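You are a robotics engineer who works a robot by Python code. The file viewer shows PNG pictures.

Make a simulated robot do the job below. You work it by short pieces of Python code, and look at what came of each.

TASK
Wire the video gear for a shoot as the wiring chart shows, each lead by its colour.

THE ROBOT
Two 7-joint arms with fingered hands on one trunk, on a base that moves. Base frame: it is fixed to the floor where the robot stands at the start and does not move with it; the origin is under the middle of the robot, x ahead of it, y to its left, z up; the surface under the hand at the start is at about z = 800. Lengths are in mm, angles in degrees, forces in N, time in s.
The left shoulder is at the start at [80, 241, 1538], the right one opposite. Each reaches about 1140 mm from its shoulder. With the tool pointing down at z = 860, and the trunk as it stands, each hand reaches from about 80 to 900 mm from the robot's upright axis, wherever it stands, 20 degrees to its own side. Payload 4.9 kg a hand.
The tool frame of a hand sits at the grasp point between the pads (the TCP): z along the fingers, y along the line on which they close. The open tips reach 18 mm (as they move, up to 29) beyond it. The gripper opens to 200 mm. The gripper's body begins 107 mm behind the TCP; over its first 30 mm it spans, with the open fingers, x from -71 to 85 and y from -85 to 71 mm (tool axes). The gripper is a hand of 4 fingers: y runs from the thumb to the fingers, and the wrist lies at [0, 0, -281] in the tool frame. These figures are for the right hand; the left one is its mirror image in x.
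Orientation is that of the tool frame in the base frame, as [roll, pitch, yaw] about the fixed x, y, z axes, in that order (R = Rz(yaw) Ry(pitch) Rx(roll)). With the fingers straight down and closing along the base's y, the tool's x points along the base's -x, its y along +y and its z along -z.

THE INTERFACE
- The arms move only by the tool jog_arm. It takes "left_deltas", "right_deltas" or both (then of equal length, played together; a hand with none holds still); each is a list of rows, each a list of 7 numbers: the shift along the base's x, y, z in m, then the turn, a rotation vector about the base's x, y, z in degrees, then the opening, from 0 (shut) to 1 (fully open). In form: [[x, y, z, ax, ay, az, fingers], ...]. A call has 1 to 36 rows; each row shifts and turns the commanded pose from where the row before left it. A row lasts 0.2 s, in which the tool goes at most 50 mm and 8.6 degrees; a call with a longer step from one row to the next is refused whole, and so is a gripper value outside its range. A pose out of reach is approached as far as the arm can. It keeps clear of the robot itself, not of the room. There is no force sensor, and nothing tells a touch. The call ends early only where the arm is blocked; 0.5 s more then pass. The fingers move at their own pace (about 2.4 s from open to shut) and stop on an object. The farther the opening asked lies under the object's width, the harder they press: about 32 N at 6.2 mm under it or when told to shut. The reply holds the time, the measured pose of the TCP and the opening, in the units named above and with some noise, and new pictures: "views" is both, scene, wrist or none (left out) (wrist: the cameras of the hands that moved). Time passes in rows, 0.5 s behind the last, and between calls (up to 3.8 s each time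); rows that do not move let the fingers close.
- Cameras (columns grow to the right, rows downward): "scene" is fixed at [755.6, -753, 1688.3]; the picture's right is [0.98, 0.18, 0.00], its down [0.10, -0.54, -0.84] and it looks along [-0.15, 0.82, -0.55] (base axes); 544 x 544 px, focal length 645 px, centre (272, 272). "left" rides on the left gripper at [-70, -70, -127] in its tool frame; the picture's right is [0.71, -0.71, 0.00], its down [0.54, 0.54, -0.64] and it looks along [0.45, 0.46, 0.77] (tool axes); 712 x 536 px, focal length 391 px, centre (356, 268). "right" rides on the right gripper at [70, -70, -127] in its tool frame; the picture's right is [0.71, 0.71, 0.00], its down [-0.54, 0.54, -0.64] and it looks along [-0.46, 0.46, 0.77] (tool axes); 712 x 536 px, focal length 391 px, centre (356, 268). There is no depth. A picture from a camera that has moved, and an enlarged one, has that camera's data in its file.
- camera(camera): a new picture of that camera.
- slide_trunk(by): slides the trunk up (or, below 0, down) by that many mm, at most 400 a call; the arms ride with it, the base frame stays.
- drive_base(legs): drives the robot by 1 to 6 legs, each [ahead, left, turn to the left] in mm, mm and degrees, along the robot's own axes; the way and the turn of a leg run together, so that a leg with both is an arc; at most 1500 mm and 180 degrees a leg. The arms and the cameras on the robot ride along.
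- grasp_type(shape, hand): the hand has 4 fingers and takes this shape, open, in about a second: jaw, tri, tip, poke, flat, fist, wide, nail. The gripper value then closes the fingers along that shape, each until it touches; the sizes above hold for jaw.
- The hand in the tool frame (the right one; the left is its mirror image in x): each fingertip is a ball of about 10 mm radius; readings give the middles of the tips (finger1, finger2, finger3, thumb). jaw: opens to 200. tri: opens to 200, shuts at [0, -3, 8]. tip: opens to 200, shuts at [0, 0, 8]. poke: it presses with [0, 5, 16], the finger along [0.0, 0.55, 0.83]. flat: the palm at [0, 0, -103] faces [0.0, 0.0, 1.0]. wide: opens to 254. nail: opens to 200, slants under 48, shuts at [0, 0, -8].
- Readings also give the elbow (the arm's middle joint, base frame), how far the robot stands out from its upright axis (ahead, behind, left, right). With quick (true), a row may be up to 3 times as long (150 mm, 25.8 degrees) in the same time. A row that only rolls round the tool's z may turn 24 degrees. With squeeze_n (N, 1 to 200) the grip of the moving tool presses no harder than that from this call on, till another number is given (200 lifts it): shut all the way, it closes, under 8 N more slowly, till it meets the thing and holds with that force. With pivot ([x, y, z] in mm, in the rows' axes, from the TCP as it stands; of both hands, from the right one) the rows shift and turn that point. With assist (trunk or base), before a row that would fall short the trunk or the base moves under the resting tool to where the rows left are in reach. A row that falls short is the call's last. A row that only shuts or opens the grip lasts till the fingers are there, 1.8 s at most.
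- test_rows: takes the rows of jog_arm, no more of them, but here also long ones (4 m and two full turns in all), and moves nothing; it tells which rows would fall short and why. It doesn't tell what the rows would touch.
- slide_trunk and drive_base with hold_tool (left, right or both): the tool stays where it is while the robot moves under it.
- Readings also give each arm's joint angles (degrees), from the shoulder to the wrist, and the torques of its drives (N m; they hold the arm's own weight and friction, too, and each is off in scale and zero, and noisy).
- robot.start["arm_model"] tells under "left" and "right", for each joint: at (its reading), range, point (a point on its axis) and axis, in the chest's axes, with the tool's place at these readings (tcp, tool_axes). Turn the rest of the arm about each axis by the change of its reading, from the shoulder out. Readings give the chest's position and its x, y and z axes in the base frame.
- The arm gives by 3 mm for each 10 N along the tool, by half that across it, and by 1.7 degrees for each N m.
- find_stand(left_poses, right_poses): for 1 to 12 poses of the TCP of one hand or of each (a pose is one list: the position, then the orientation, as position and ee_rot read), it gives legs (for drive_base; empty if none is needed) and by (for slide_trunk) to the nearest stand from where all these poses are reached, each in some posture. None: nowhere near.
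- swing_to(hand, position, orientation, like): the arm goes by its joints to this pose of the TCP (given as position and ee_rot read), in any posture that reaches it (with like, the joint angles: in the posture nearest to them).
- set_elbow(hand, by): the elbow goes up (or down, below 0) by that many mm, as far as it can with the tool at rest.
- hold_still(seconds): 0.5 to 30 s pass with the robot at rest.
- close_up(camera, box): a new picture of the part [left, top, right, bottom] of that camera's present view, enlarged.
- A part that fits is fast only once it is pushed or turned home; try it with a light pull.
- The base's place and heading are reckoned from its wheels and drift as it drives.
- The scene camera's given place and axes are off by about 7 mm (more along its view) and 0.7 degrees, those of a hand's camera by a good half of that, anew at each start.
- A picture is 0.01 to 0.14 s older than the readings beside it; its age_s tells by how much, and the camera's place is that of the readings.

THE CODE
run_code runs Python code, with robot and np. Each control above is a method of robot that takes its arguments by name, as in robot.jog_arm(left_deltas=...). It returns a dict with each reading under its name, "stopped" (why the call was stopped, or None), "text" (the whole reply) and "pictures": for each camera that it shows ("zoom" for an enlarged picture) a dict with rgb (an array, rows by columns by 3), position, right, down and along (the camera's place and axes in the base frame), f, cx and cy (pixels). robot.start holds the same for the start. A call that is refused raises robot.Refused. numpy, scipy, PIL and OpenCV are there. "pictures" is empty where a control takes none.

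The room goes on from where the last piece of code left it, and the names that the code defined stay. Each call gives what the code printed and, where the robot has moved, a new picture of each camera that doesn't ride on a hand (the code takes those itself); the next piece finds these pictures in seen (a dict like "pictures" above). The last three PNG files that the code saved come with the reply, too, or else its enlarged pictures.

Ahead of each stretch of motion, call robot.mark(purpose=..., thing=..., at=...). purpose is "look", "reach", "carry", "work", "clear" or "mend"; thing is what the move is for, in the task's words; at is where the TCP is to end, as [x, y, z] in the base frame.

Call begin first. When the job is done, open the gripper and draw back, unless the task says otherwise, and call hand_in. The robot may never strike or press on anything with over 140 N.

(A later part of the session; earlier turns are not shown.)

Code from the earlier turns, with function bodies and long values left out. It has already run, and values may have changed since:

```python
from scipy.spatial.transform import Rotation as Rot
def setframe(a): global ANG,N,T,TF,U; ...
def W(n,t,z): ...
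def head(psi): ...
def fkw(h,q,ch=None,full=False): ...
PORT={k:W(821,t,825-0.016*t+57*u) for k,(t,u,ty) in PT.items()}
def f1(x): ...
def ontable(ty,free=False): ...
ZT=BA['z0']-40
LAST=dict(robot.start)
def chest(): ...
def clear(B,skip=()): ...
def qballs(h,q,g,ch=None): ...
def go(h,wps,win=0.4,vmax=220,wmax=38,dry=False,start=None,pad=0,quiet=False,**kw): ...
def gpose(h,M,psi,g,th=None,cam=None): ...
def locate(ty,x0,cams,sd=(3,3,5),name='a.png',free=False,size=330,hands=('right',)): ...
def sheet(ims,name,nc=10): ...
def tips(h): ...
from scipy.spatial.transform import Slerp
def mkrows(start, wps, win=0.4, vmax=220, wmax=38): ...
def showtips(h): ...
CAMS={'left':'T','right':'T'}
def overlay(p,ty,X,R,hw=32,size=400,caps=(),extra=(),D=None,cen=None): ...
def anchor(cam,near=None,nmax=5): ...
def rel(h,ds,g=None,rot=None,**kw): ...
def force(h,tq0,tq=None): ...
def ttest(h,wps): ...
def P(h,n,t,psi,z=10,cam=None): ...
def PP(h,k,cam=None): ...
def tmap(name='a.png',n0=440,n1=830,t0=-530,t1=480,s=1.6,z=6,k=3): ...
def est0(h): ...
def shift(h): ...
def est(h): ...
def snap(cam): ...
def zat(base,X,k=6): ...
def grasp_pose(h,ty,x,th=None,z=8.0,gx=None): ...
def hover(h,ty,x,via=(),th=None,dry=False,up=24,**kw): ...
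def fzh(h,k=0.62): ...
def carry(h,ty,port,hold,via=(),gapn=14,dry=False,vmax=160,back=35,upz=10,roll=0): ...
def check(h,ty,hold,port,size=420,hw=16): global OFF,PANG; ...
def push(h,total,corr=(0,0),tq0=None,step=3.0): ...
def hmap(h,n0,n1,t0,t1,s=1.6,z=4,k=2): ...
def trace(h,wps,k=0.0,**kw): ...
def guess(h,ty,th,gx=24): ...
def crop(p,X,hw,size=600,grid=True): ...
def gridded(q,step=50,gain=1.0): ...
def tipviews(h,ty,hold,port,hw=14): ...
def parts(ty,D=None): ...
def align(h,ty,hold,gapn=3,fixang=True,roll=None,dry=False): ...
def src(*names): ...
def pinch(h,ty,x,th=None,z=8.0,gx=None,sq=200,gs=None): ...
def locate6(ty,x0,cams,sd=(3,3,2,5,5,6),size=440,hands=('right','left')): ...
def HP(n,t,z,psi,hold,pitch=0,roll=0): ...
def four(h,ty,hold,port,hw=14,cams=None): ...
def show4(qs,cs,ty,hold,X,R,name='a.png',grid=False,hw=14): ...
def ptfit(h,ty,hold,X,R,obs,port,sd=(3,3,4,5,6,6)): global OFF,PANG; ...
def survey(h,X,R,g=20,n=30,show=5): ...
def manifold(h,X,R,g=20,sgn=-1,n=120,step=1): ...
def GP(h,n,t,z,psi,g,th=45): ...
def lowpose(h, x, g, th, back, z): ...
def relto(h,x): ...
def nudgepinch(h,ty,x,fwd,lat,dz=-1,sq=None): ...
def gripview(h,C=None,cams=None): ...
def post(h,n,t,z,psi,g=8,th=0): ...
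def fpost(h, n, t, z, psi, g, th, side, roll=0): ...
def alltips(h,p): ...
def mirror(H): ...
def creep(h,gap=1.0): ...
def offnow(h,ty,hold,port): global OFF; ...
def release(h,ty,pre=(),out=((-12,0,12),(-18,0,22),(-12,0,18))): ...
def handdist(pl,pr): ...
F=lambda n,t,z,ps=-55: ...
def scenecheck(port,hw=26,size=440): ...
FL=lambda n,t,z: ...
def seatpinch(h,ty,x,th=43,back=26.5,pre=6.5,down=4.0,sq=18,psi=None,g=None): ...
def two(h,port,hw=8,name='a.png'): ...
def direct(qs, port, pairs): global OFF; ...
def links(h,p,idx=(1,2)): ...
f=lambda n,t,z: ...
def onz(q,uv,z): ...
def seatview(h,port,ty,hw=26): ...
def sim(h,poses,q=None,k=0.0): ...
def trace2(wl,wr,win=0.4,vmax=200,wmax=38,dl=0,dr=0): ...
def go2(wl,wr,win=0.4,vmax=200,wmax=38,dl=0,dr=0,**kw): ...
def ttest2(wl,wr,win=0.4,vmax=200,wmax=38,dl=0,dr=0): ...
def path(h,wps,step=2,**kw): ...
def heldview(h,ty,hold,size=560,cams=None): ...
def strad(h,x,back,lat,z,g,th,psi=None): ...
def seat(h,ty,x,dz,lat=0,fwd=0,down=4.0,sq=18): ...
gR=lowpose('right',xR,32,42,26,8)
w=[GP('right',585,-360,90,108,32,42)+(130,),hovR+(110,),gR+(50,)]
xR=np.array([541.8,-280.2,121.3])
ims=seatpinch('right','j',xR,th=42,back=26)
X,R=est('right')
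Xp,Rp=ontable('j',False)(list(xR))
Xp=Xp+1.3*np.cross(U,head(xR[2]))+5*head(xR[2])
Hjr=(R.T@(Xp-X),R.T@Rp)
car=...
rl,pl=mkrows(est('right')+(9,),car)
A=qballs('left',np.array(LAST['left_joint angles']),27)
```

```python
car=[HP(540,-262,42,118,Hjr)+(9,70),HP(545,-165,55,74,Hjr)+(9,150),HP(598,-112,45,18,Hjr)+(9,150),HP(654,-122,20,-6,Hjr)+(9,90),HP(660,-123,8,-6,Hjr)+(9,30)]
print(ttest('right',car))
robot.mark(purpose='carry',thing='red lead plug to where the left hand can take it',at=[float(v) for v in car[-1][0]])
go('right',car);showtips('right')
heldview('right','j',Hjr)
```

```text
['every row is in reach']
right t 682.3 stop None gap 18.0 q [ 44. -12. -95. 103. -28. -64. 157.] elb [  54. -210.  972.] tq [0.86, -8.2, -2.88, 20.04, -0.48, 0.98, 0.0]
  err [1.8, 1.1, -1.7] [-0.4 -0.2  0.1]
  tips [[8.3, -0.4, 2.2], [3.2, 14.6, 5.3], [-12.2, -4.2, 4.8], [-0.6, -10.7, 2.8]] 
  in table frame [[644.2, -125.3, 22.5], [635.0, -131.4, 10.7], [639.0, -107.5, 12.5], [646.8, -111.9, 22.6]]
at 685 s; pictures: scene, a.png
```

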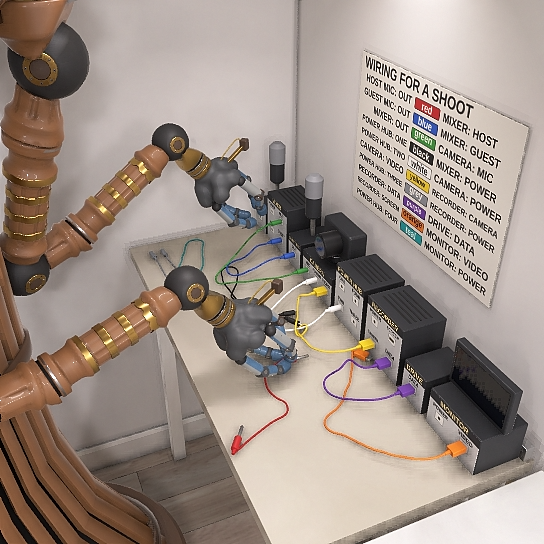

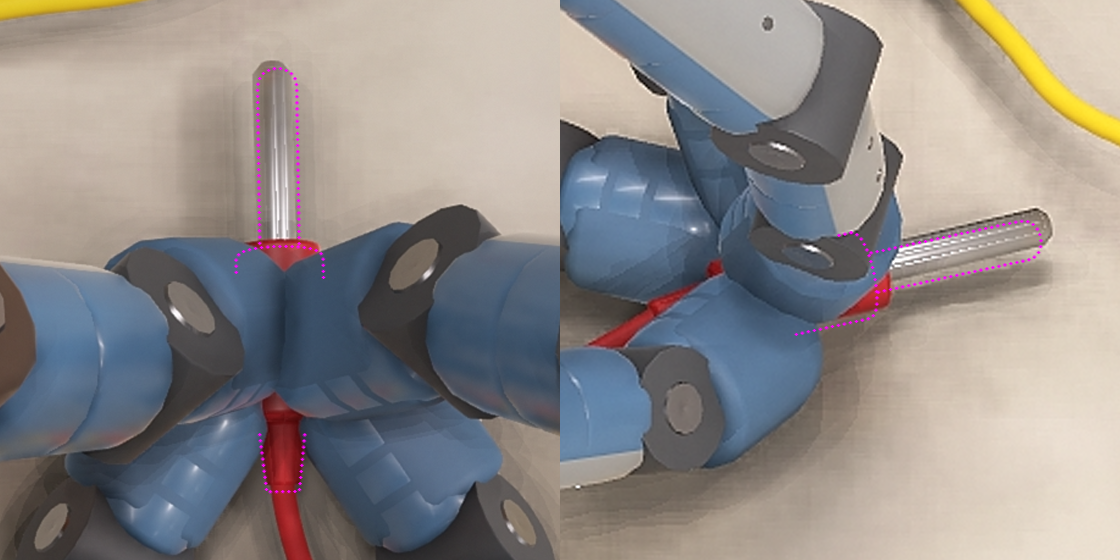

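```python
robot.mark(purpose='clear',thing='red lead plug on the table',at=[float(v) for v in est('right')[0]+TF@np.array([-10,-15,60])])
rel('right',[[0,0,2,0,0,0,30],[0,0,2.5,0,0,0,30],[-1,0,5,0,0,0,30],[-3,0,16,0,0,0,30],[-4,-5,22,0,0,0,30],[-2,-12,16,0,0,0,30]])
tmap('b.png',430,830,-480,50,2.4)
```

```text
right t 688.8 stop None gap 28.6 tq [1.05, -8.12, -3.32, 18.72, -0.47, 1.02, 0.08] 
  tips [[24.3, 0.5, 8.1], [0.5, 24.9, 8.3], [-24.5, 1.0, 8.9], [0.4, -24.5, 8.0]]
at 689 s; pictures: scene, b.png
```

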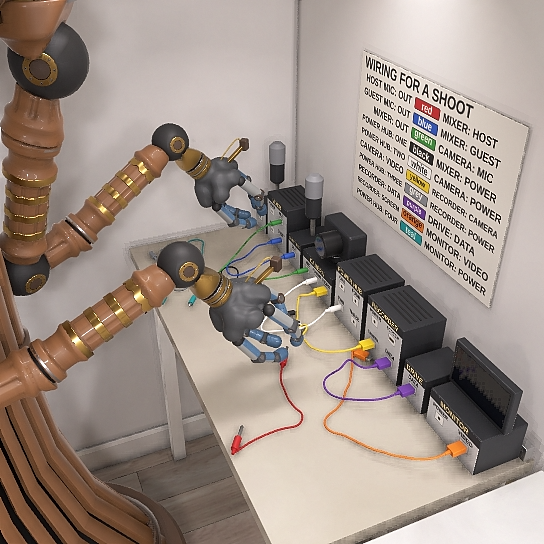

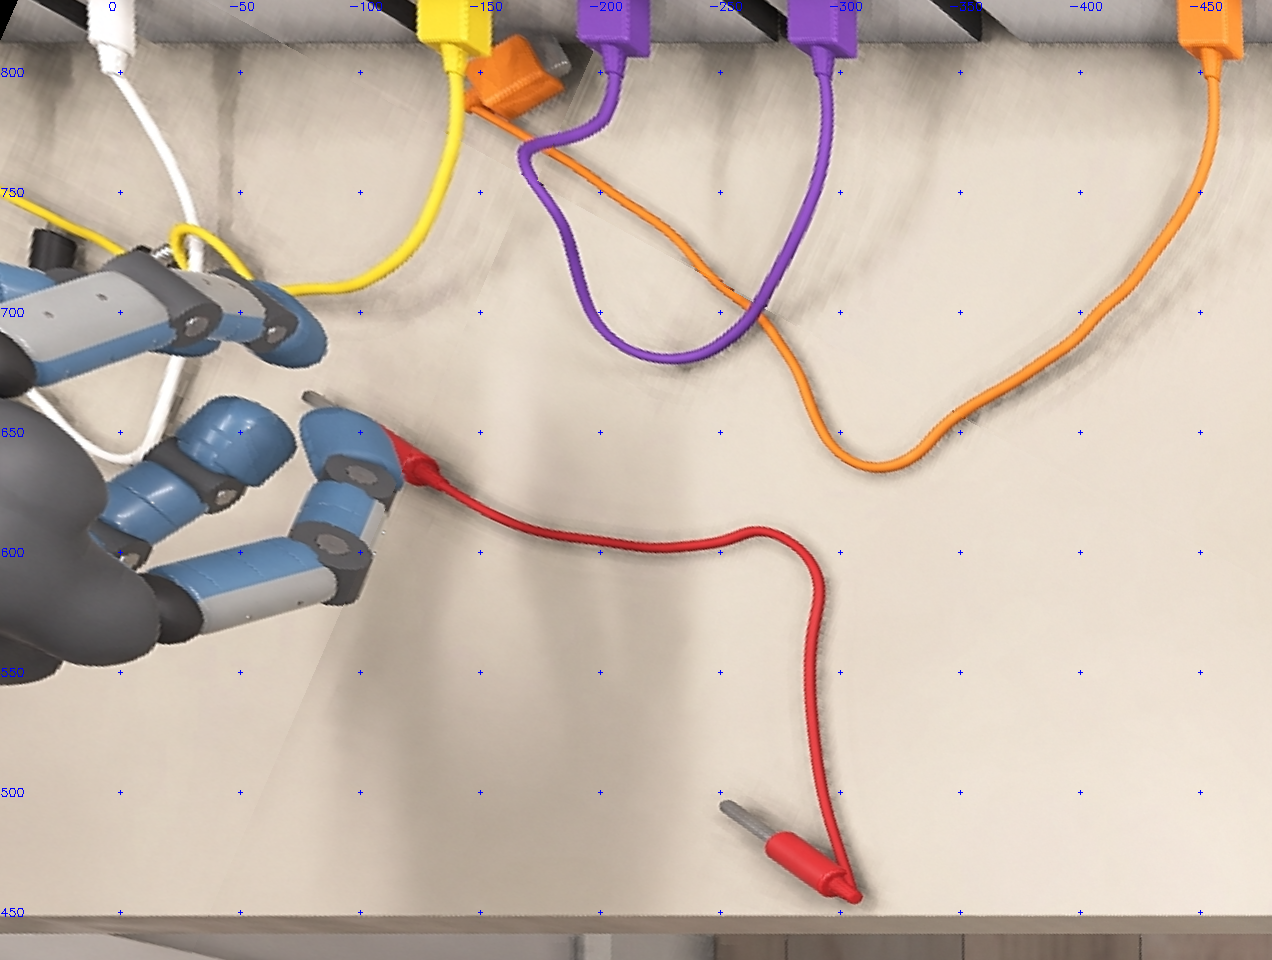

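```python
xR,_=locate('j',(650,-103,58),['right','scene'],hands=('right',),size=500,sd=(5,5,8))
for ps in (xR[2],xR[2]-12,xR[2]-25):
    p=gpose('left',W(xR[0],xR[1],ZT+8)-26*head(xR[2]),ps,32,42);print(ps)
    manifold('left',p[0],p[1],32,-1,n=60);print(' +');manifold('left',p[0],p[1],32,1,n=40,step=2)
```

```text
plug [648.2, -103.3, 56.0] 0.7
55.956560920549826
   (10, [-68, 82, 137, 108, -123, -27, -139], [234, -341, 1314], (132, 'finger', 'rec/hub'))
   (12, [-70, 80, 135, 108, -119, -29, -141], [224, -337, 1303], (132, 'finger', 'rec/hub'))
   (1, [97, -65, -57, 108, -97, -49, -152], [152, -276, 1198], (132, 'finger', 'rec/hub'))
   (9, [92, -57, -62, 108, -90, -60, -152], [136, -233, 1146], (132, 'finger', 'rec/hub'))
   (22, [82, -40, -70, 108, -78, -78, -150], [141, -141, 1059], (132, 'finger', 'rec/hub'))
   (7, [-100, 36, 108, 108, -75, -83, -149], [149, -117, 1040], (132, 'finger', 'rec/hub'))
   (0, [10, 90, -147, 108, 78, -77, -33], [698, -105, 1376], (132, 'finger', 'rec/hub'))
   (4, [15, 87, -143, 108, 75, -83, -34], [710, -75, 1353], (132, 'finger', 'rec/hub'))
   (12, [23, 80, -135, 108, 67, -94, -38], [719, -19, 1304], (132, 'finger', 'rec/hub'))
   (14, [69, -18, -77, 108, -61, -101, -142], [213, -16, 981], (132, 'finger', 'rec/hub'))
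   (6, [62, -11, -76, 108, -55, -109, -137], [251, 23, 967], (132, 'finger', 'rec/hub'))
   (8, [32, 69, -126, 108, 56, -107, -46], [706, 51, 1227], (132, 'finger', 'rec/hub'))
   (1, [37, 62, -122, 108, 48, -114, -51], [685, 83, 1183], (132, 'finger', 'rec/hub'))
 +
   (3, [-61, 88, 144, 108, 33, 20, 60], [288, -353, 1359], (132, 'finger', 'rec/hub'))
   (11, [-69, 81, 136, 108, 59, 28, 40], [228, -339, 1308], (132, 'finger', 'rec/hub'))
   (6, [94, -60, -60, 108, 88, 55, 28], [141, -251, 1167], (132, 'finger', 'rec/hub'))
   (0, [10, 90, -147, 108, -102, 77, 147], [699, -105, 1375], (132, 'finger', 'rec/hub'))
   (0, [-107, 25, 104, 108, 114, 95, 35], [186, -49, 997], (132, 'finger', 'rec/hub'))
43.956560920549826
   (6, [-69, 83, 141, 112, -116, -15, -153], [223, -342, 1325], (136, 'finger', 'row'))
   (7, [-80, 73, 131, 112, -96, -31, -165], [154, -302, 1250], (136, 'finger', 'row'))
   (2, [92, -64, -54, 112, -88, -43, -165], [120, -257, 1190], (136, 'finger', 'row'))
   (8, [87, -58, -58, 112, -83, -51, -164], [107, -221, 1150], (136, 'finger', 'row'))
   (6, [-101, 46, 118, 112, -76, -65, -162], [105, -150, 1084], (136, 'finger', 'row'))
   (2, [14, 88, -145, 112, 66, -83, -37], [707, -82, 1356], (136, 'finger', 'row'))
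   (6, [18, 84, -141, 112, 63, -89, -40], [716, -50, 1331], (136, 'finger', 'row'))
   (18, [64, -28, -66, 112, -65, -85, -154], [149, -38, 1005], (136, 'finger', 'row'))
   (20, [60, -24, -65, 112, -62, -90, -152], [167, -12, 992], (136, 'finger', 'row'))
   (20, [53, -18, -63, 112, -59, -95, -149], [192, 18, 979], (136, 'finger', 'row'))
   (10, [27, -9, -46, 112, -51, -105, -142], [249, 69, 963], (136, 'finger', 'row'))
   (3, [38, 64, -126, 112, 42, -112, -58], [690, 87, 1192], (136, 'finger', 'row'))
   (0, [106, 9, -137, 112, -37, -115, -131], [337, 123, 962], (136, 'finger', 'row'))
 +
   (0, [-61, 89, 147, 112, 15, 8, 70], [281, -353, 1368], (136, 'finger', 'row'))
   (5, [-67, 85, 142, 112, 56, 12, 33], [239, -346, 1338], (136, 'finger', 'row'))
   (11, [-75, 78, 136, 112, 77, 23, 18], [184, -324, 1287], (136, 'finger', 'row'))
   (9, [-98, 51, 119, 112, 101, 59, 17], [103, -180, 1111], (136, 'finger', 'row'))
   (2, [14, 87, -145, 112, -114, 84, 143], [708, -79, 1353], (136, 'finger', 'row'))
   (4, [-29, -6, 3, 112, 136, 111, 44], [296, 101, 960], (136, 'finger', 'row'))
30.956560920549826
   (0, [-66, 87, 147, 117, 14, -4, 65], [247, -349, 1351], (139, 'finger', 'rec/hub'))
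   (2, [-69, 85, 145, 117, -35, -5, 116], [225, -344, 1337], (139, 'finger', 'rec/hub'))
   (5, [-72, 82, 142, 117, -60, -8, 145], [200, -335, 1317], (139, 'finger', 'rec/hub'))
   (3, [-85, 71, 134, 117, -74, -26, 169], [123, -283, 1236], (139, 'finger', 'rec/hub'))
   (0, [90, -66, -49, 117, -73, -32, 172], [104, -258, 1206], (138, 'finger', 'row'))
   (1, [65, -39, -57, 117, -65, -66, -171], [91, -73, 1046], (139, 'finger', 'rec/hub'))
   (0, [15, 87, -147, 117, 55, -86, -41], [710, -73, 1348], (139, 'finger', 'rec/hub'))
   (2, [17, 85, -145, 117, 54, -88, -42], [714, -60, 1339], (139, 'finger', 'rec/hub'))
   (4, [20, 83, -143, 117, 52, -91, -45], [718, -37, 1323], (139, 'finger', 'rec/hub'))
   (9, [50, -26, -55, 117, -59, -80, -163], [136, 12, 998], (139, 'finger', 'rec/hub'))
   (12, [43, -23, -52, 117, -56, -84, -160], [155, 36, 987], (139, 'finger', 'rec/hub'))
   (4, [40, 64, -130, 117, 32, -111, -67], [690, 104, 1192], (139, 'elbow', 'gmic'))
   (11, [-42, -12, 13, 117, -41, -104, -143], [293, 146, 963], (139, 'finger', 'rec/hub'))
   (2, [105, 16, -140, 117, -33, -110, -135], [352, 172, 970], (139, 'finger', 'rec/hub'))
 +
   (0, [-66, 87, 147, 117, -164, 4, -116], [247, -349, 1352], (139, 'finger', 'rec/hub'))
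   (2, [-69, 85, 145, 117, 140, 5, -58], [222, -343, 1334], (139, 'finger', 'rec/hub'))
   (9, [-78, 78, 138, 117, 109, 16, -20], [163, -316, 1283], (139, 'finger', 'rec/hub'))
   (11, [-96, 59, 127, 117, 108, 42, -2], [83, -211, 1157], (139, 'finger', 'rec/hub'))
   (11, [-37, -12, 9, 117, 138, 104, 36], [286, 143, 962], (139, 'finger', 'rec/hub'))
at 689 s; pictures: scene, a.png
```

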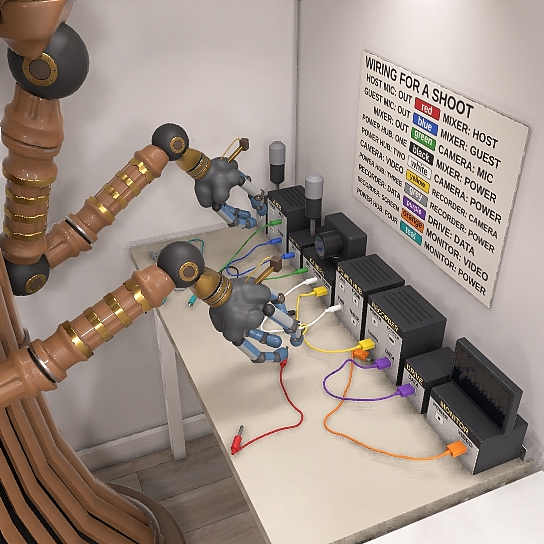

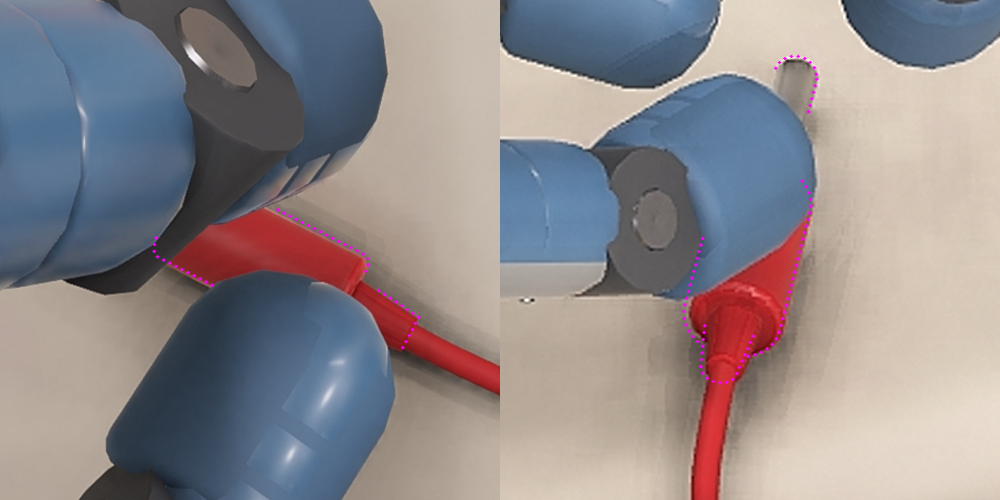

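```python
def lowidx(h): return {'T':[1,2],'R':[2,3] if h=='left' else [0,1],'L':[0,1] if h=='left' else [2,3]}[CAMS[h]]
def lowmid(h):
    t=np.array(LAST[h+'_fingertips']);return t[lowidx(h)].mean(0)
def relto(h,x):
    t=tips(h)[lowidx(h)]-W(x[0],x[1],ZT);a=head(x[2]);return [f1([v@a,v@np.cross(U,a),v[2]]) for v in t]
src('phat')
wl0=[GP('left',700,150,150,-3,32,42)]
CAMS['left']='R'
hovR=lowpose('left',xR,32,42,32,50);gR=lowpose('left',xR,32,42,26,8);print(alltips('left',gR))
Ra=est('left')[1];sl=Slerp([0,1],Rot.from_matrix([Ra,hovR[1]]));print(np.degrees(Rot.from_matrix(hovR[1]@Ra.T).magnitude()))
def at(h,n,t,z,R,g): return (W(n,t,ZT+z),R,g)
wl=[at('left',685,120,150,sl(0.35).as_matrix(),32),at('left',640,-90,105,sl(0.88).as_matrix(),32),hovR+(120,)]
wr=[GP('right',640,-280,105,20,28,42),GP('right',660,-440,110,45,28,42)]
trace2(wl+[gR+(50,)],wr,dl=2);ttest2(wl+[gR+(50,)],wr,dl=2)
path('left',wl+[gR+(50,)],step=3)
```

```text
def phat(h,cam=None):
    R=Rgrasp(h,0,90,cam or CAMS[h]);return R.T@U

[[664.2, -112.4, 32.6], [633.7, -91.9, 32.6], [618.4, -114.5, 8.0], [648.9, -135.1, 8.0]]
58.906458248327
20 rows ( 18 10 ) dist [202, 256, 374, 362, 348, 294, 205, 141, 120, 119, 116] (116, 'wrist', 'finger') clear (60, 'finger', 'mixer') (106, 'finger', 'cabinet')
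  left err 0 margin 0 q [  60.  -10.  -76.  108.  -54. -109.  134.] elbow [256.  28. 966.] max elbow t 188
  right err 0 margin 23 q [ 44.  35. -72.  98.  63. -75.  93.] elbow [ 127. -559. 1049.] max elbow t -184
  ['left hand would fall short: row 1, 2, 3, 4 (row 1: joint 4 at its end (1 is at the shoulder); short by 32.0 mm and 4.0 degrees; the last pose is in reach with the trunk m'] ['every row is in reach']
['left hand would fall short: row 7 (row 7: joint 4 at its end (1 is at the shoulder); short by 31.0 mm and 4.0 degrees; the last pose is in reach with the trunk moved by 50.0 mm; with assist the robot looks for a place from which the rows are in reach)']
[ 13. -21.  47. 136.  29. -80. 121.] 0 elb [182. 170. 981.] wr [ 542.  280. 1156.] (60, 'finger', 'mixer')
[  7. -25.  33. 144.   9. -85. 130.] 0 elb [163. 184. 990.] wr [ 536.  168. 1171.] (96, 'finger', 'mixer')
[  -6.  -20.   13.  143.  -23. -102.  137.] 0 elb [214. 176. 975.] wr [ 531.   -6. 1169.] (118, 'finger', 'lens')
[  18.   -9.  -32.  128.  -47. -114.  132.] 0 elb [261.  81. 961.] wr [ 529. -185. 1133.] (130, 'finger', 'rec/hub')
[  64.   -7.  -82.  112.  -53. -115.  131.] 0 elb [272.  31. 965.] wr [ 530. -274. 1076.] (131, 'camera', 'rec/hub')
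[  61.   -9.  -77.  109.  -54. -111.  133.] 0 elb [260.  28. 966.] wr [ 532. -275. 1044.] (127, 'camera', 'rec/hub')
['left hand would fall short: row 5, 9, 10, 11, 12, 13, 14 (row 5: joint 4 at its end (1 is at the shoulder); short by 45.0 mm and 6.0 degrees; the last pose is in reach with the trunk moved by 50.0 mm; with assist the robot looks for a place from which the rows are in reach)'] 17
at 689 s; pictures: scene
```

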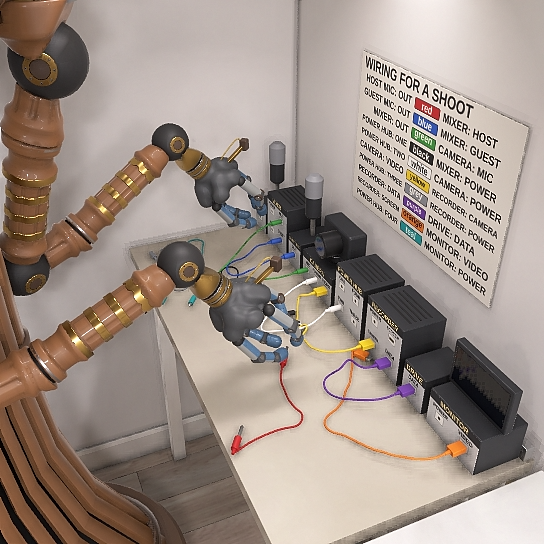

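```python
wl=[at('left',735,180,128,sl(0.2).as_matrix(),32),at('left',715,50,98,sl(0.5).as_matrix(),32),at('left',655,-85,88,sl(0.92).as_matrix(),32),hovR+(120,)]
wr=[GP('right',640,-280,105,20,28,42),GP('right',665,-455,110,45,28,42)]
trace2(wl+[gR+(50,)],wr,dl=1);ttest2(wl+[gR+(50,)],wr,dl=1)
X,R=lowpose('left',xR,12,42,24,11)[:2];Xp,Rp=ontable('j',False)(list(xR));Hs=(R.T@(Xp-X),R.T@Rp)
tg=(814.6-30-14,PORT['mix_host']@T)
car=[HP(660,-92,50,54,Hs)+(9,70),HP(715,-25,80,45,Hs)+(9,120),HP(680,120,85,25,Hs)+(9,150),HP(660,300,100,10,Hs)+(9,150),HP(690,365,85,3,Hs)+(9,120),HP(740,tg[1]+4,52,0,Hs)+(9,100),HP(tg[0],tg[1],40,0,Hs)+(9,60)]
rl,pl=mkrows(gR[:2]+(9,),car);q0=np.array([60,-10,-76,108,-54,-109,134.])
for s in sim('left',pl,q=q0)[::3]:
    P=fkw('left',s[0],chest(),True)[2]@TF;print(s[0].round(),round(s[1]),'elb',P[3].round(),'wr',P[5].round(),clear(qballs('left',s[0],s[2]),('table',)))
```

```text
19 rows ( 18 10 ) dist [202, 260, 338, 324, 313, 265, 180, 139, 135, 131] (131, 'wrist', 'finger') clear (55, 'finger', 'mixer') (99, 'finger', 'cabinet')
  left err 0 margin 0 q [  61.  -10.  -76.  108.  -54. -109.  133.] elbow [253.  25. 967.] max elbow t 177
  right err 0 margin 23 q [ 45.  39. -75.  96.  66. -72.  92.] elbow [ 128. -582. 1067.] max elbow t -184
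  ['left hand would fall short: row 3, 4, 5 (row 3: the arm would meet the other arm; short by 96.0 mm and 16.0 degrees; the last pose is in reach with the trunk moved by 50.'] ['every row is in reach']
['every row is in reach']
[  60.  -10.  -76.  108.  -54. -109.  134.] 0 elb [256.  27. 966.] wr [ 533. -274. 1035.] (126, 'camera', 'rec/hub')
[  60.   -9.  -76.  111.  -54. -111.  130.] 0 elb [261.  30. 966.] wr [ 536. -266. 1061.] (123, 'camera', 'rec/hub')
[  56.  -12.  -65.  118.  -55. -105.  118.] 0 elb [243.  30. 967.] wr [ 551. -220. 1090.] (109, 'finger', 'rec/hub')
[ 53. -19. -50. 127. -53. -92. 100.] 0 elb [193.  22. 978.] wr [ 553. -139. 1107.] (93, 'finger', 'rec/hub')
[ 49. -31. -29. 138. -39. -75.  79.] 0 elb [ 110.   23. 1006.] wr [ 509.  -24. 1109.] (120, 'finger', 'row')
[ 45. -35.  -8. 144. -15. -68.  60.] 0 elb [  80.   42. 1019.] wr [ 481.   88. 1114.] (137, 'finger', 'row')
[ 43. -34.  14. 144.  11. -69.  41.] 0 elb [  84.   69. 1014.] wr [ 463.  197. 1121.] (147, 'finger', 'mixer')
[ 40. -27.  32. 137.  30. -74.  25.] 0 elb [123.  97. 995.] wr [ 464.  297. 1120.] (118, 'palm', 'lwall')
[ 36. -19.  40. 128.  35. -77.  13.] 0 elb [181. 115. 975.] wr [ 497.  354. 1101.] (73, 'palm', 'lwall')
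[ 34. -15.  39. 122.  33. -75.  12.] 0 elb [214. 119. 968.] wr [ 540.  352. 1074.] (65, 'finger', 'row')
[ 33. -13.  38. 120.  31. -74.  12.] 0 elb [231. 119. 965.] wr [ 562.  349. 1066.] (43, 'finger', 'row')
at 689 s; pictures: scene
```

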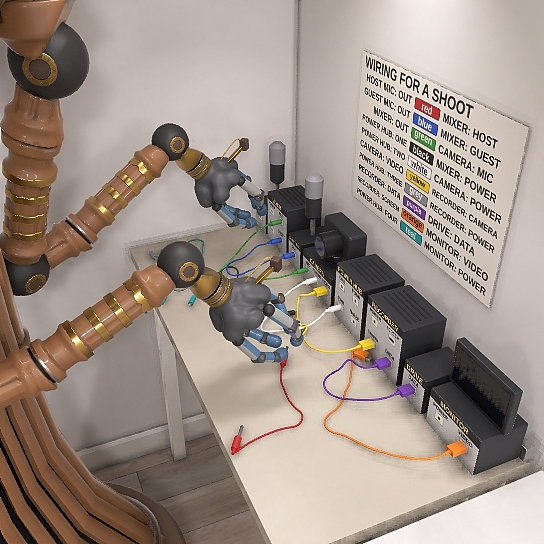

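```python
robot.mark(purpose='reach',thing='plug of the red lead',at=[float(v) for v in gR[0]])
go2(wl,wr,dl=1)
xR,_=locate('j',xR,['left','scene'],hands=('left','right'),size=600)
print(relto('left',xR));sheet([snap('left')['rgb']],'b.png')
```

```text
left t 694.3 stop None gap 30.6 q [  63.   -9.  -81.  114.  -56. -115.  129.] elb [265.  19. 966.] tq [-1.26, -1.2, -3.84, 13.25, -1.16, 0.42, 0.04]
   err [1.0, 0.4, 3.5]
right t 694.3 stop None gap 26.8 q [ 41.  32. -66.  98.  60. -80.  90.] elb [ 136. -544. 1036.] tq [0.62, 23.39, 6.37, 16.66, 1.57, 0.81, -0.01]
   err [0.4, 0.3, 2.5]
plug [647.8, -106.1, 54.7] 0.42
[[-29.5, 19.4, 53.3], [-28.1, -17.7, 53.2]]
at 694 s; pictures: scene, a.png, b.png
```

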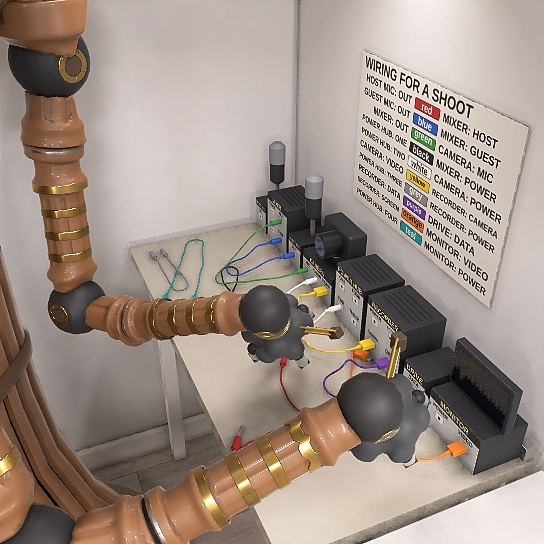

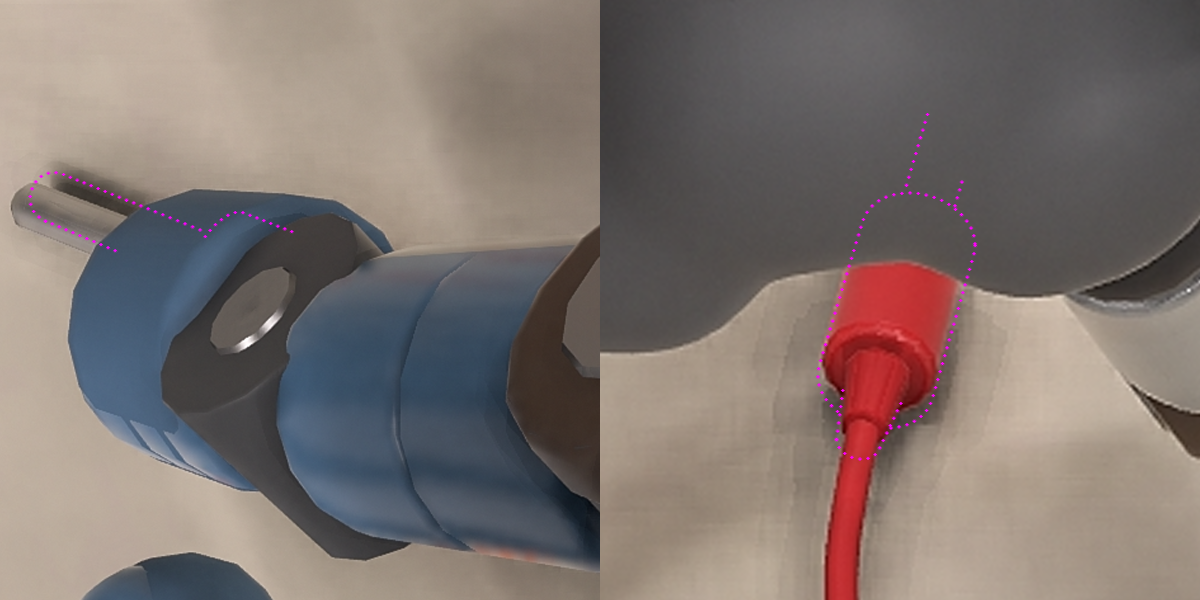

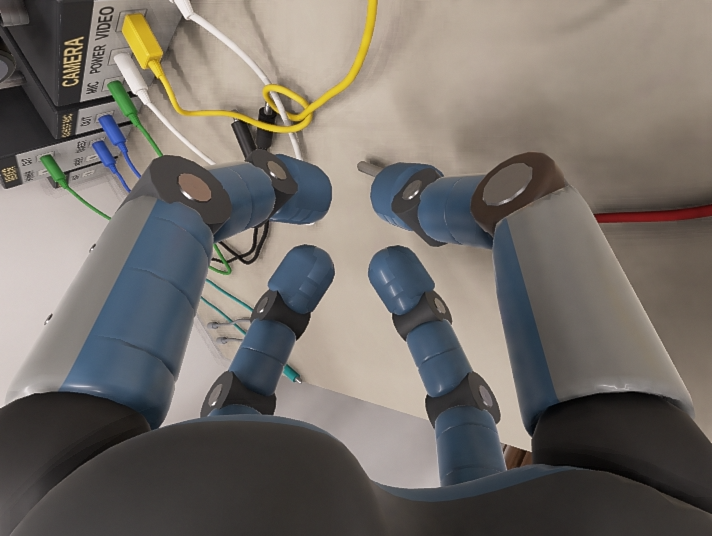

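```python
xR=np.array([648.6,-103.0,56.0]);f_=ontable('j',False);ims=[]
for c in ('left','scene'):
    b=snap(c);Xp,Rp=f_(list(xR));p=zat(b,Xp,3 if c=='left' else 6);ims.append(overlay(p,'j',Xp,Rp,size=400,hw=42))
ims+=seatpinch('left','j',xR,th=42,back=25.5)
showtips('left');sheet(ims,'a.png',nc=2)
```

```text
down [[-26.1, 16.5, 11.2], [-26.8, -15.6, 13.0]] [-1.16, -8.65, -5.27, 9.37, 0.8, 0.11, 0.1]
left t 697.2 stop None gap 23.7 tq [-0.93, -7.07, -5.28, 11.73, -0.53, -0.14, 0.16] 
  tips [[-8.6, -1.8, 1.0], [0.9, 8.2, 0.9], [16.4, 5.9, 5.2], [0.1, -15.4, 3.7]]
  shut [[-22.3, 15.4, 11.8], [-25.8, -11.2, 10.7]]
  tips [[-8.6, -1.8, 1.0], [0.9, 8.2, 0.9], [16.4, 5.9, 5.2], [0.1, -15.4, 3.7]] 
  in table frame [[646.0, -120.4, 23.2], [634.7, -112.6, 23.5], [623.4, -112.9, 11.8], [643.4, -130.7, 10.7]]
at 697 s; pictures: scene, a.png
```

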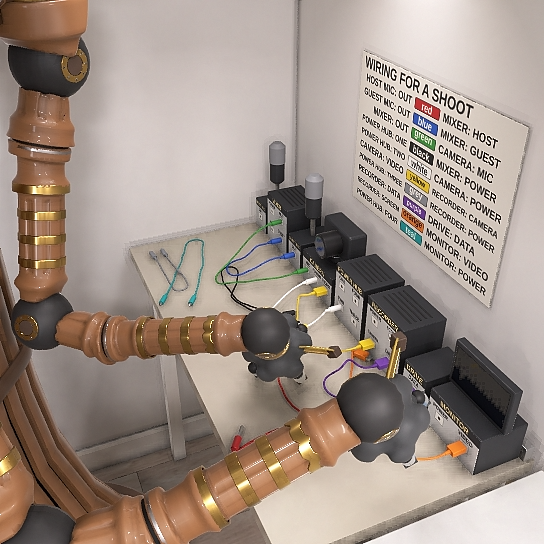

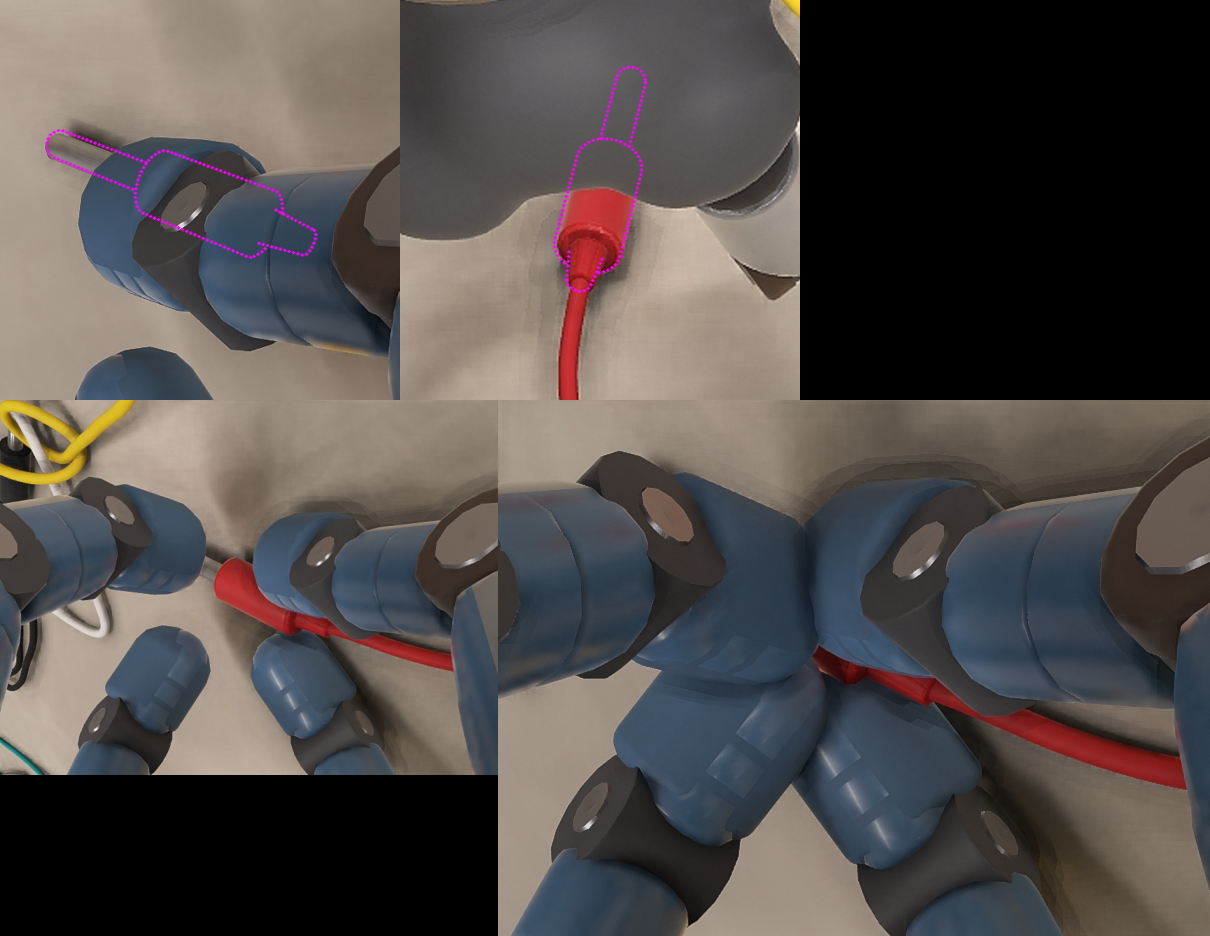

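```python
X,R=est('left');Xp,Rp=ontable('j',False)(list(xR));Xp=Xp+2*np.cross(U,head(xR[2]))+1.5*head(xR[2]);Hs=(R.T@(Xp-X),R.T@Rp)
b=snap('left');p=zat(b,Xp+Rp[:,0]*5,2.0);sheet([overlay(p,'j',Xp,Rp,size=800,hw=55,cen=Xp+Rp[:,0]*5),b['rgb']],'a.png',nc=2)
```

```text
at 697 s; pictures: a.png
```

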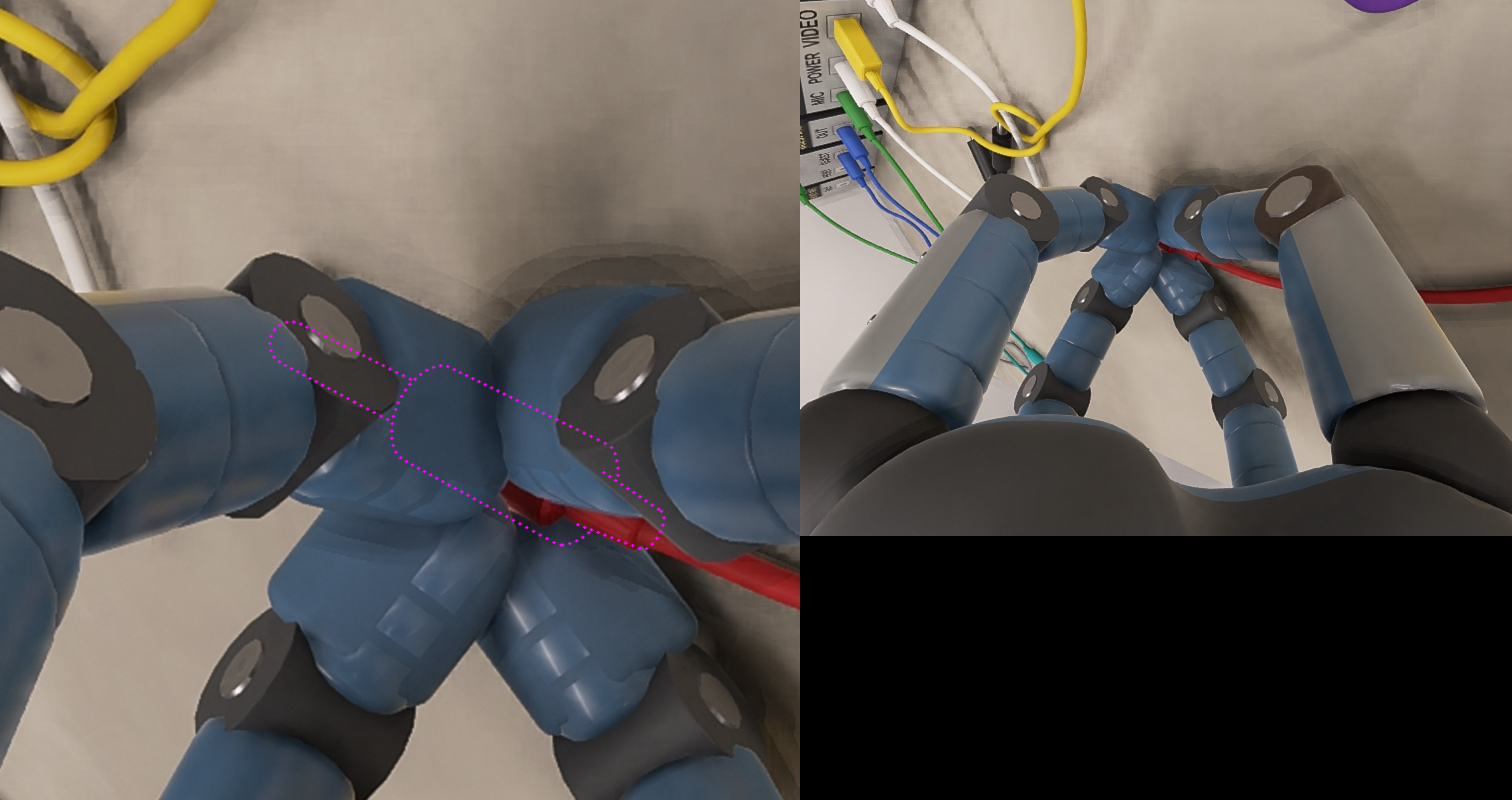

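```python
Hs=(Hs[0]+Hs[1]@np.array([3.3,0,0]),Hs[1])
robot.mark(purpose='carry',thing='red lead plug to the mixer host socket',at=[float(v) for v in HP(tg[0],tg[1],40,0,Hs)[0]])
w=[HP(656,-94,25,54,Hs)+(9,45),HP(682,-70,48,36,Hs)+(9,70)]
print(ttest('left',w))
go('left',w,win=0.3,quiet=True);showtips('left')
heldview('left','j',Hs)
```

```text
['every row is in reach']
  tips [[-10.1, -1.4, 3.0], [-0.5, 9.5, 4.0], [15.7, 3.8, 5.2], [0.8, -17.1, 5.5]] 
  in table frame [[673.0, -90.5, 62.4], [665.5, -78.0, 62.3], [652.5, -78.4, 51.0], [665.2, -100.5, 48.0]]
at 700 s; pictures: scene, a.png
```

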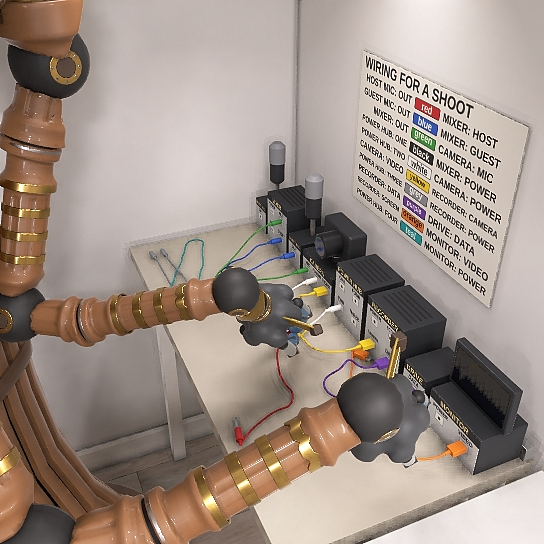

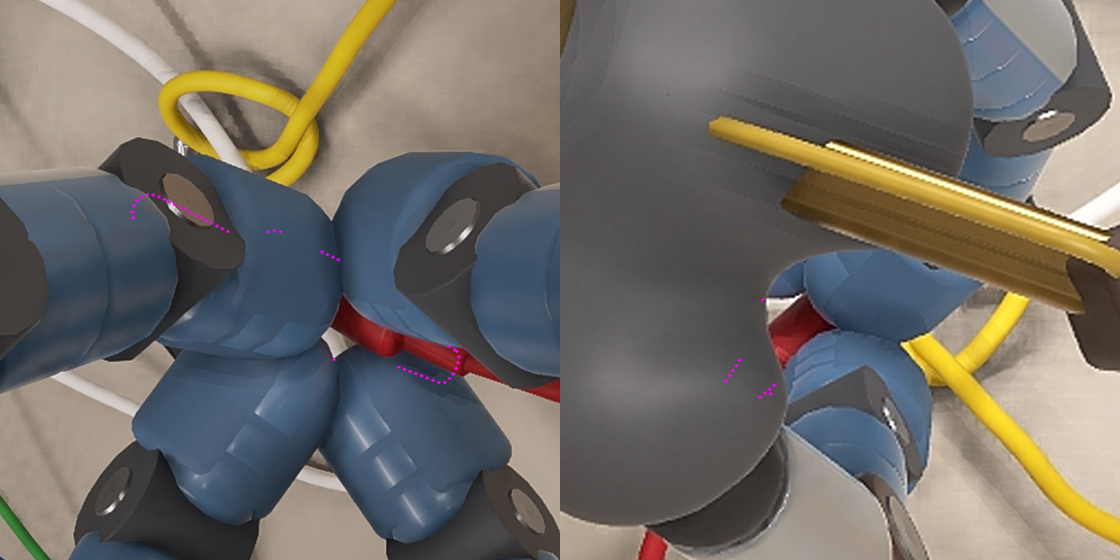

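```python
b=snap('scene');sheet([zat(b,W(500,-270,ZT),5)['rgb']],'a.png');tmap('b.png',420,700,-380,-60,3)
```

```text
at 700 s; pictures: a.png, b.png
```

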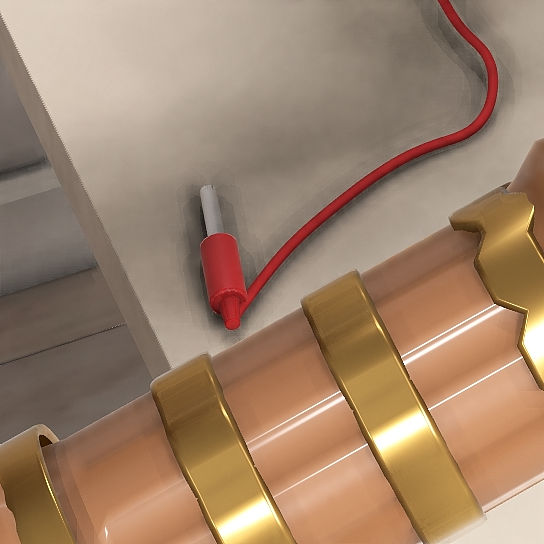

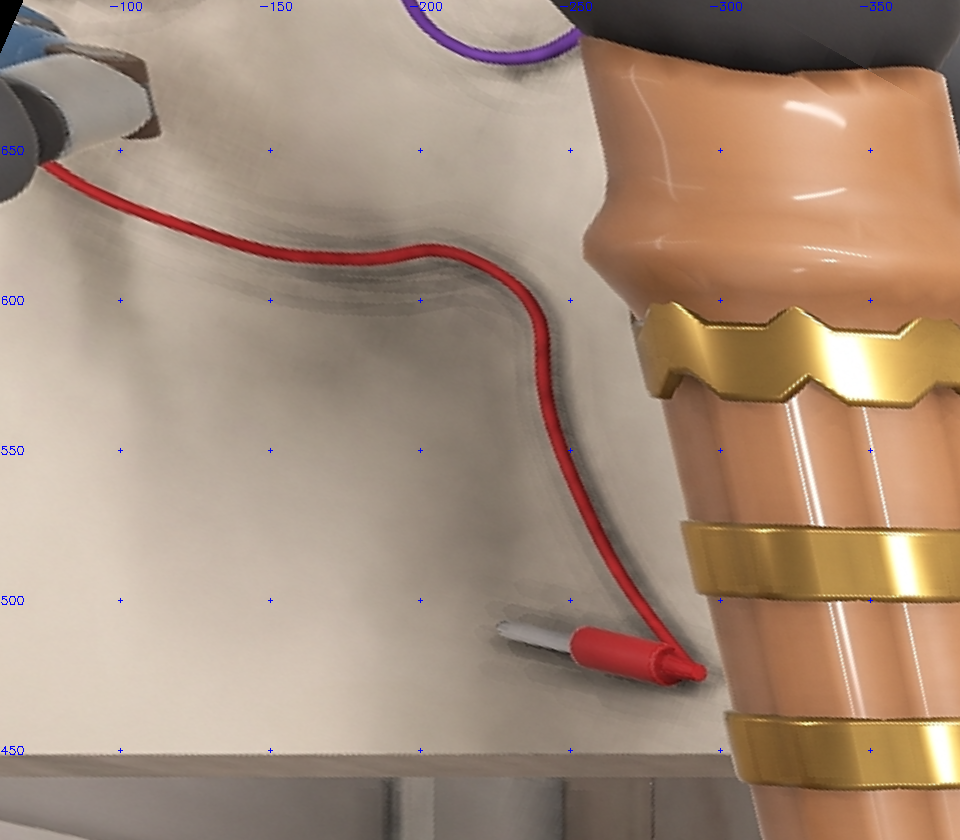

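```python
w=[HP(722,-25,72,18,Hs)+(9,80),HP(738,30,78,4,Hs)+(9,80)]
path('left',w,step=3)
go('left',w,win=0.3);showtips('left')
heldview('left','j',Hs);tmap('b.png',420,720,-330,100,2.5)
```

```text
[ 52. -24. -55. 122. -57. -86. 105.] 0 elb [159.   5. 989.] wr [ 511. -199. 1069.] (125, 'finger', 'rec/hub')
[ 49. -25. -47. 126. -51. -80.  94.] 0 elb [145.  15. 992.] wr [ 513. -154. 1080.] (111, 'finger', 'row')
[ 46. -27. -35. 133. -37. -73.  77.] 0 elb [134.  28. 994.] wr [ 520.  -85. 1095.] (91, 'finger', 'row')
[ 43. -28. -22. 137. -21. -69.  59.] 0 elb [126.  42. 996.] wr [ 524.  -11. 1099.] (82, 'finger', 'row')
['every row is in reach'] 11
left t 703.4 stop None gap 19.3 q [ 71. -36. -34. 138. -12. -65.  34.] elb [ 123.  -72. 1030.] tq [-0.91, -5.4, -6.75, 14.49, 0.45, 1.63, 0.22]
  err [-1.3, 1.6, -0.3] [0.1 0.2 0.1]
  tips [[-10.2, -1.8, 3.3], [0.5, 10.3, 2.5], [15.7, 3.8, 5.2], [-0.3, -16.3, 5.9]] 
  in table frame [[719.2, 19.6, 92.9], [718.2, 35.7, 94.1], [708.1, 41.0, 81.9], [708.3, 15.4, 79.5]]
at 704 s; pictures: scene, a.png, b.png
```

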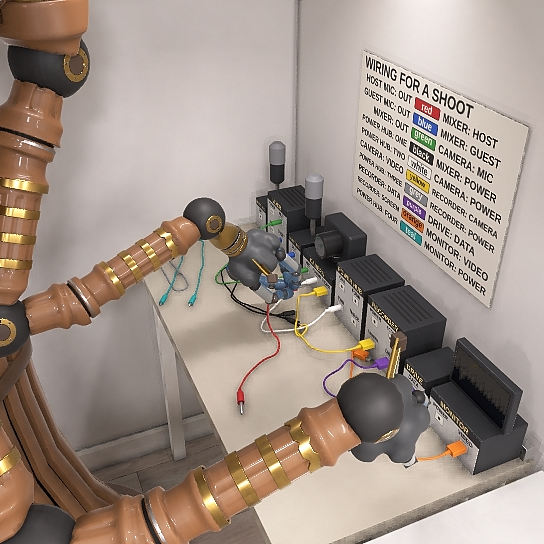

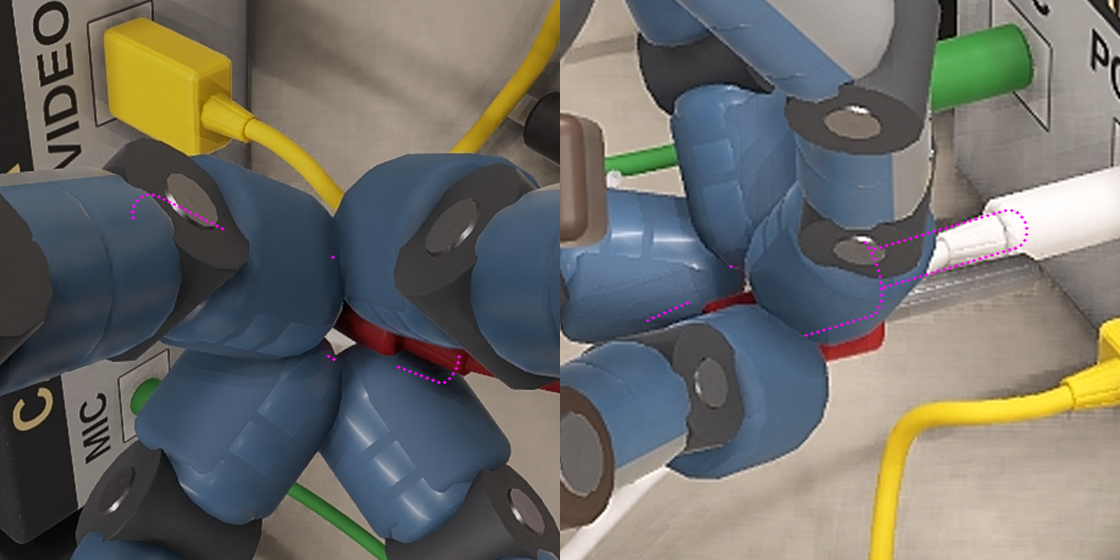

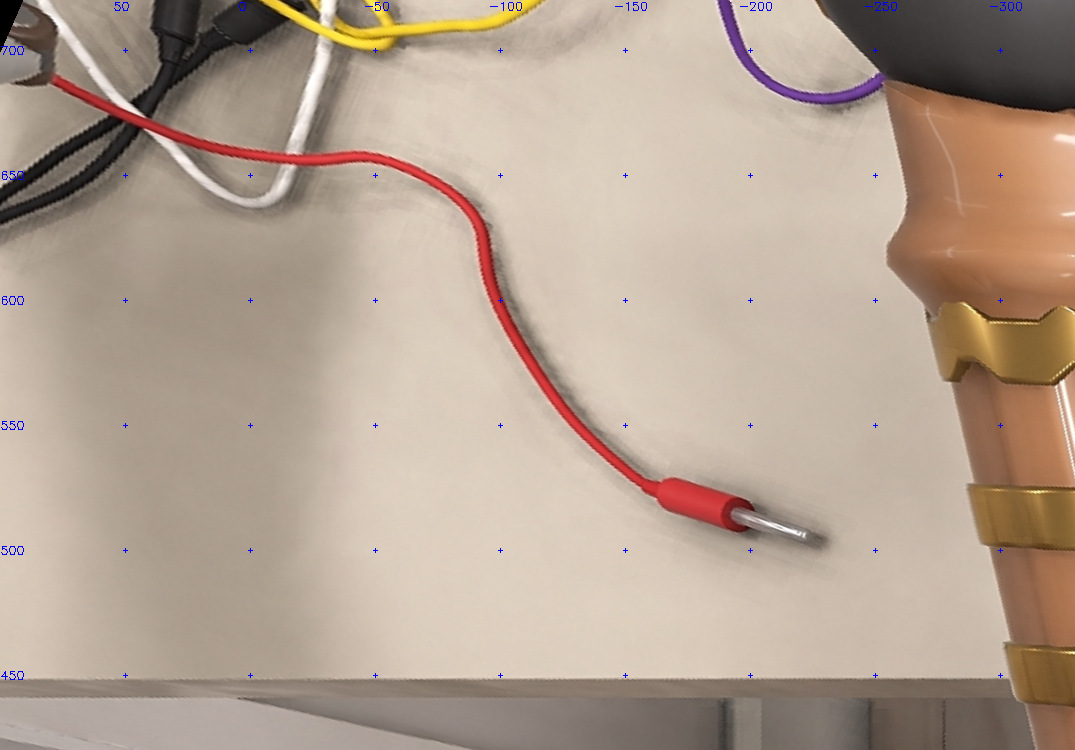

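```python
X,R=est('left');Xp=X+R@Hs[0];Rp=R@Hs[1]
s_,ks=anchor('left','hub1');print(f1(s_@TF),ks)
cs=[Xp+Rp[:,0]*12-U*4,Xp-Rp[:,0]*30,Xp-Rp[:,0]*28]
qs=[crop(zat(snap('scene'),cs[0],6),cs[0],24),crop(zat(snap('scene'),cs[1],6),cs[1],24),crop(zat(snap('left'),cs[2],5),cs[2],16)]
Xh,Rh=X,R
show4(qs,cs,'j',Hs,X,R,grid=True)
```

```text
[0.2, -0.9, -0.1] ['hub1']
at 704 s; pictures: a.png
```

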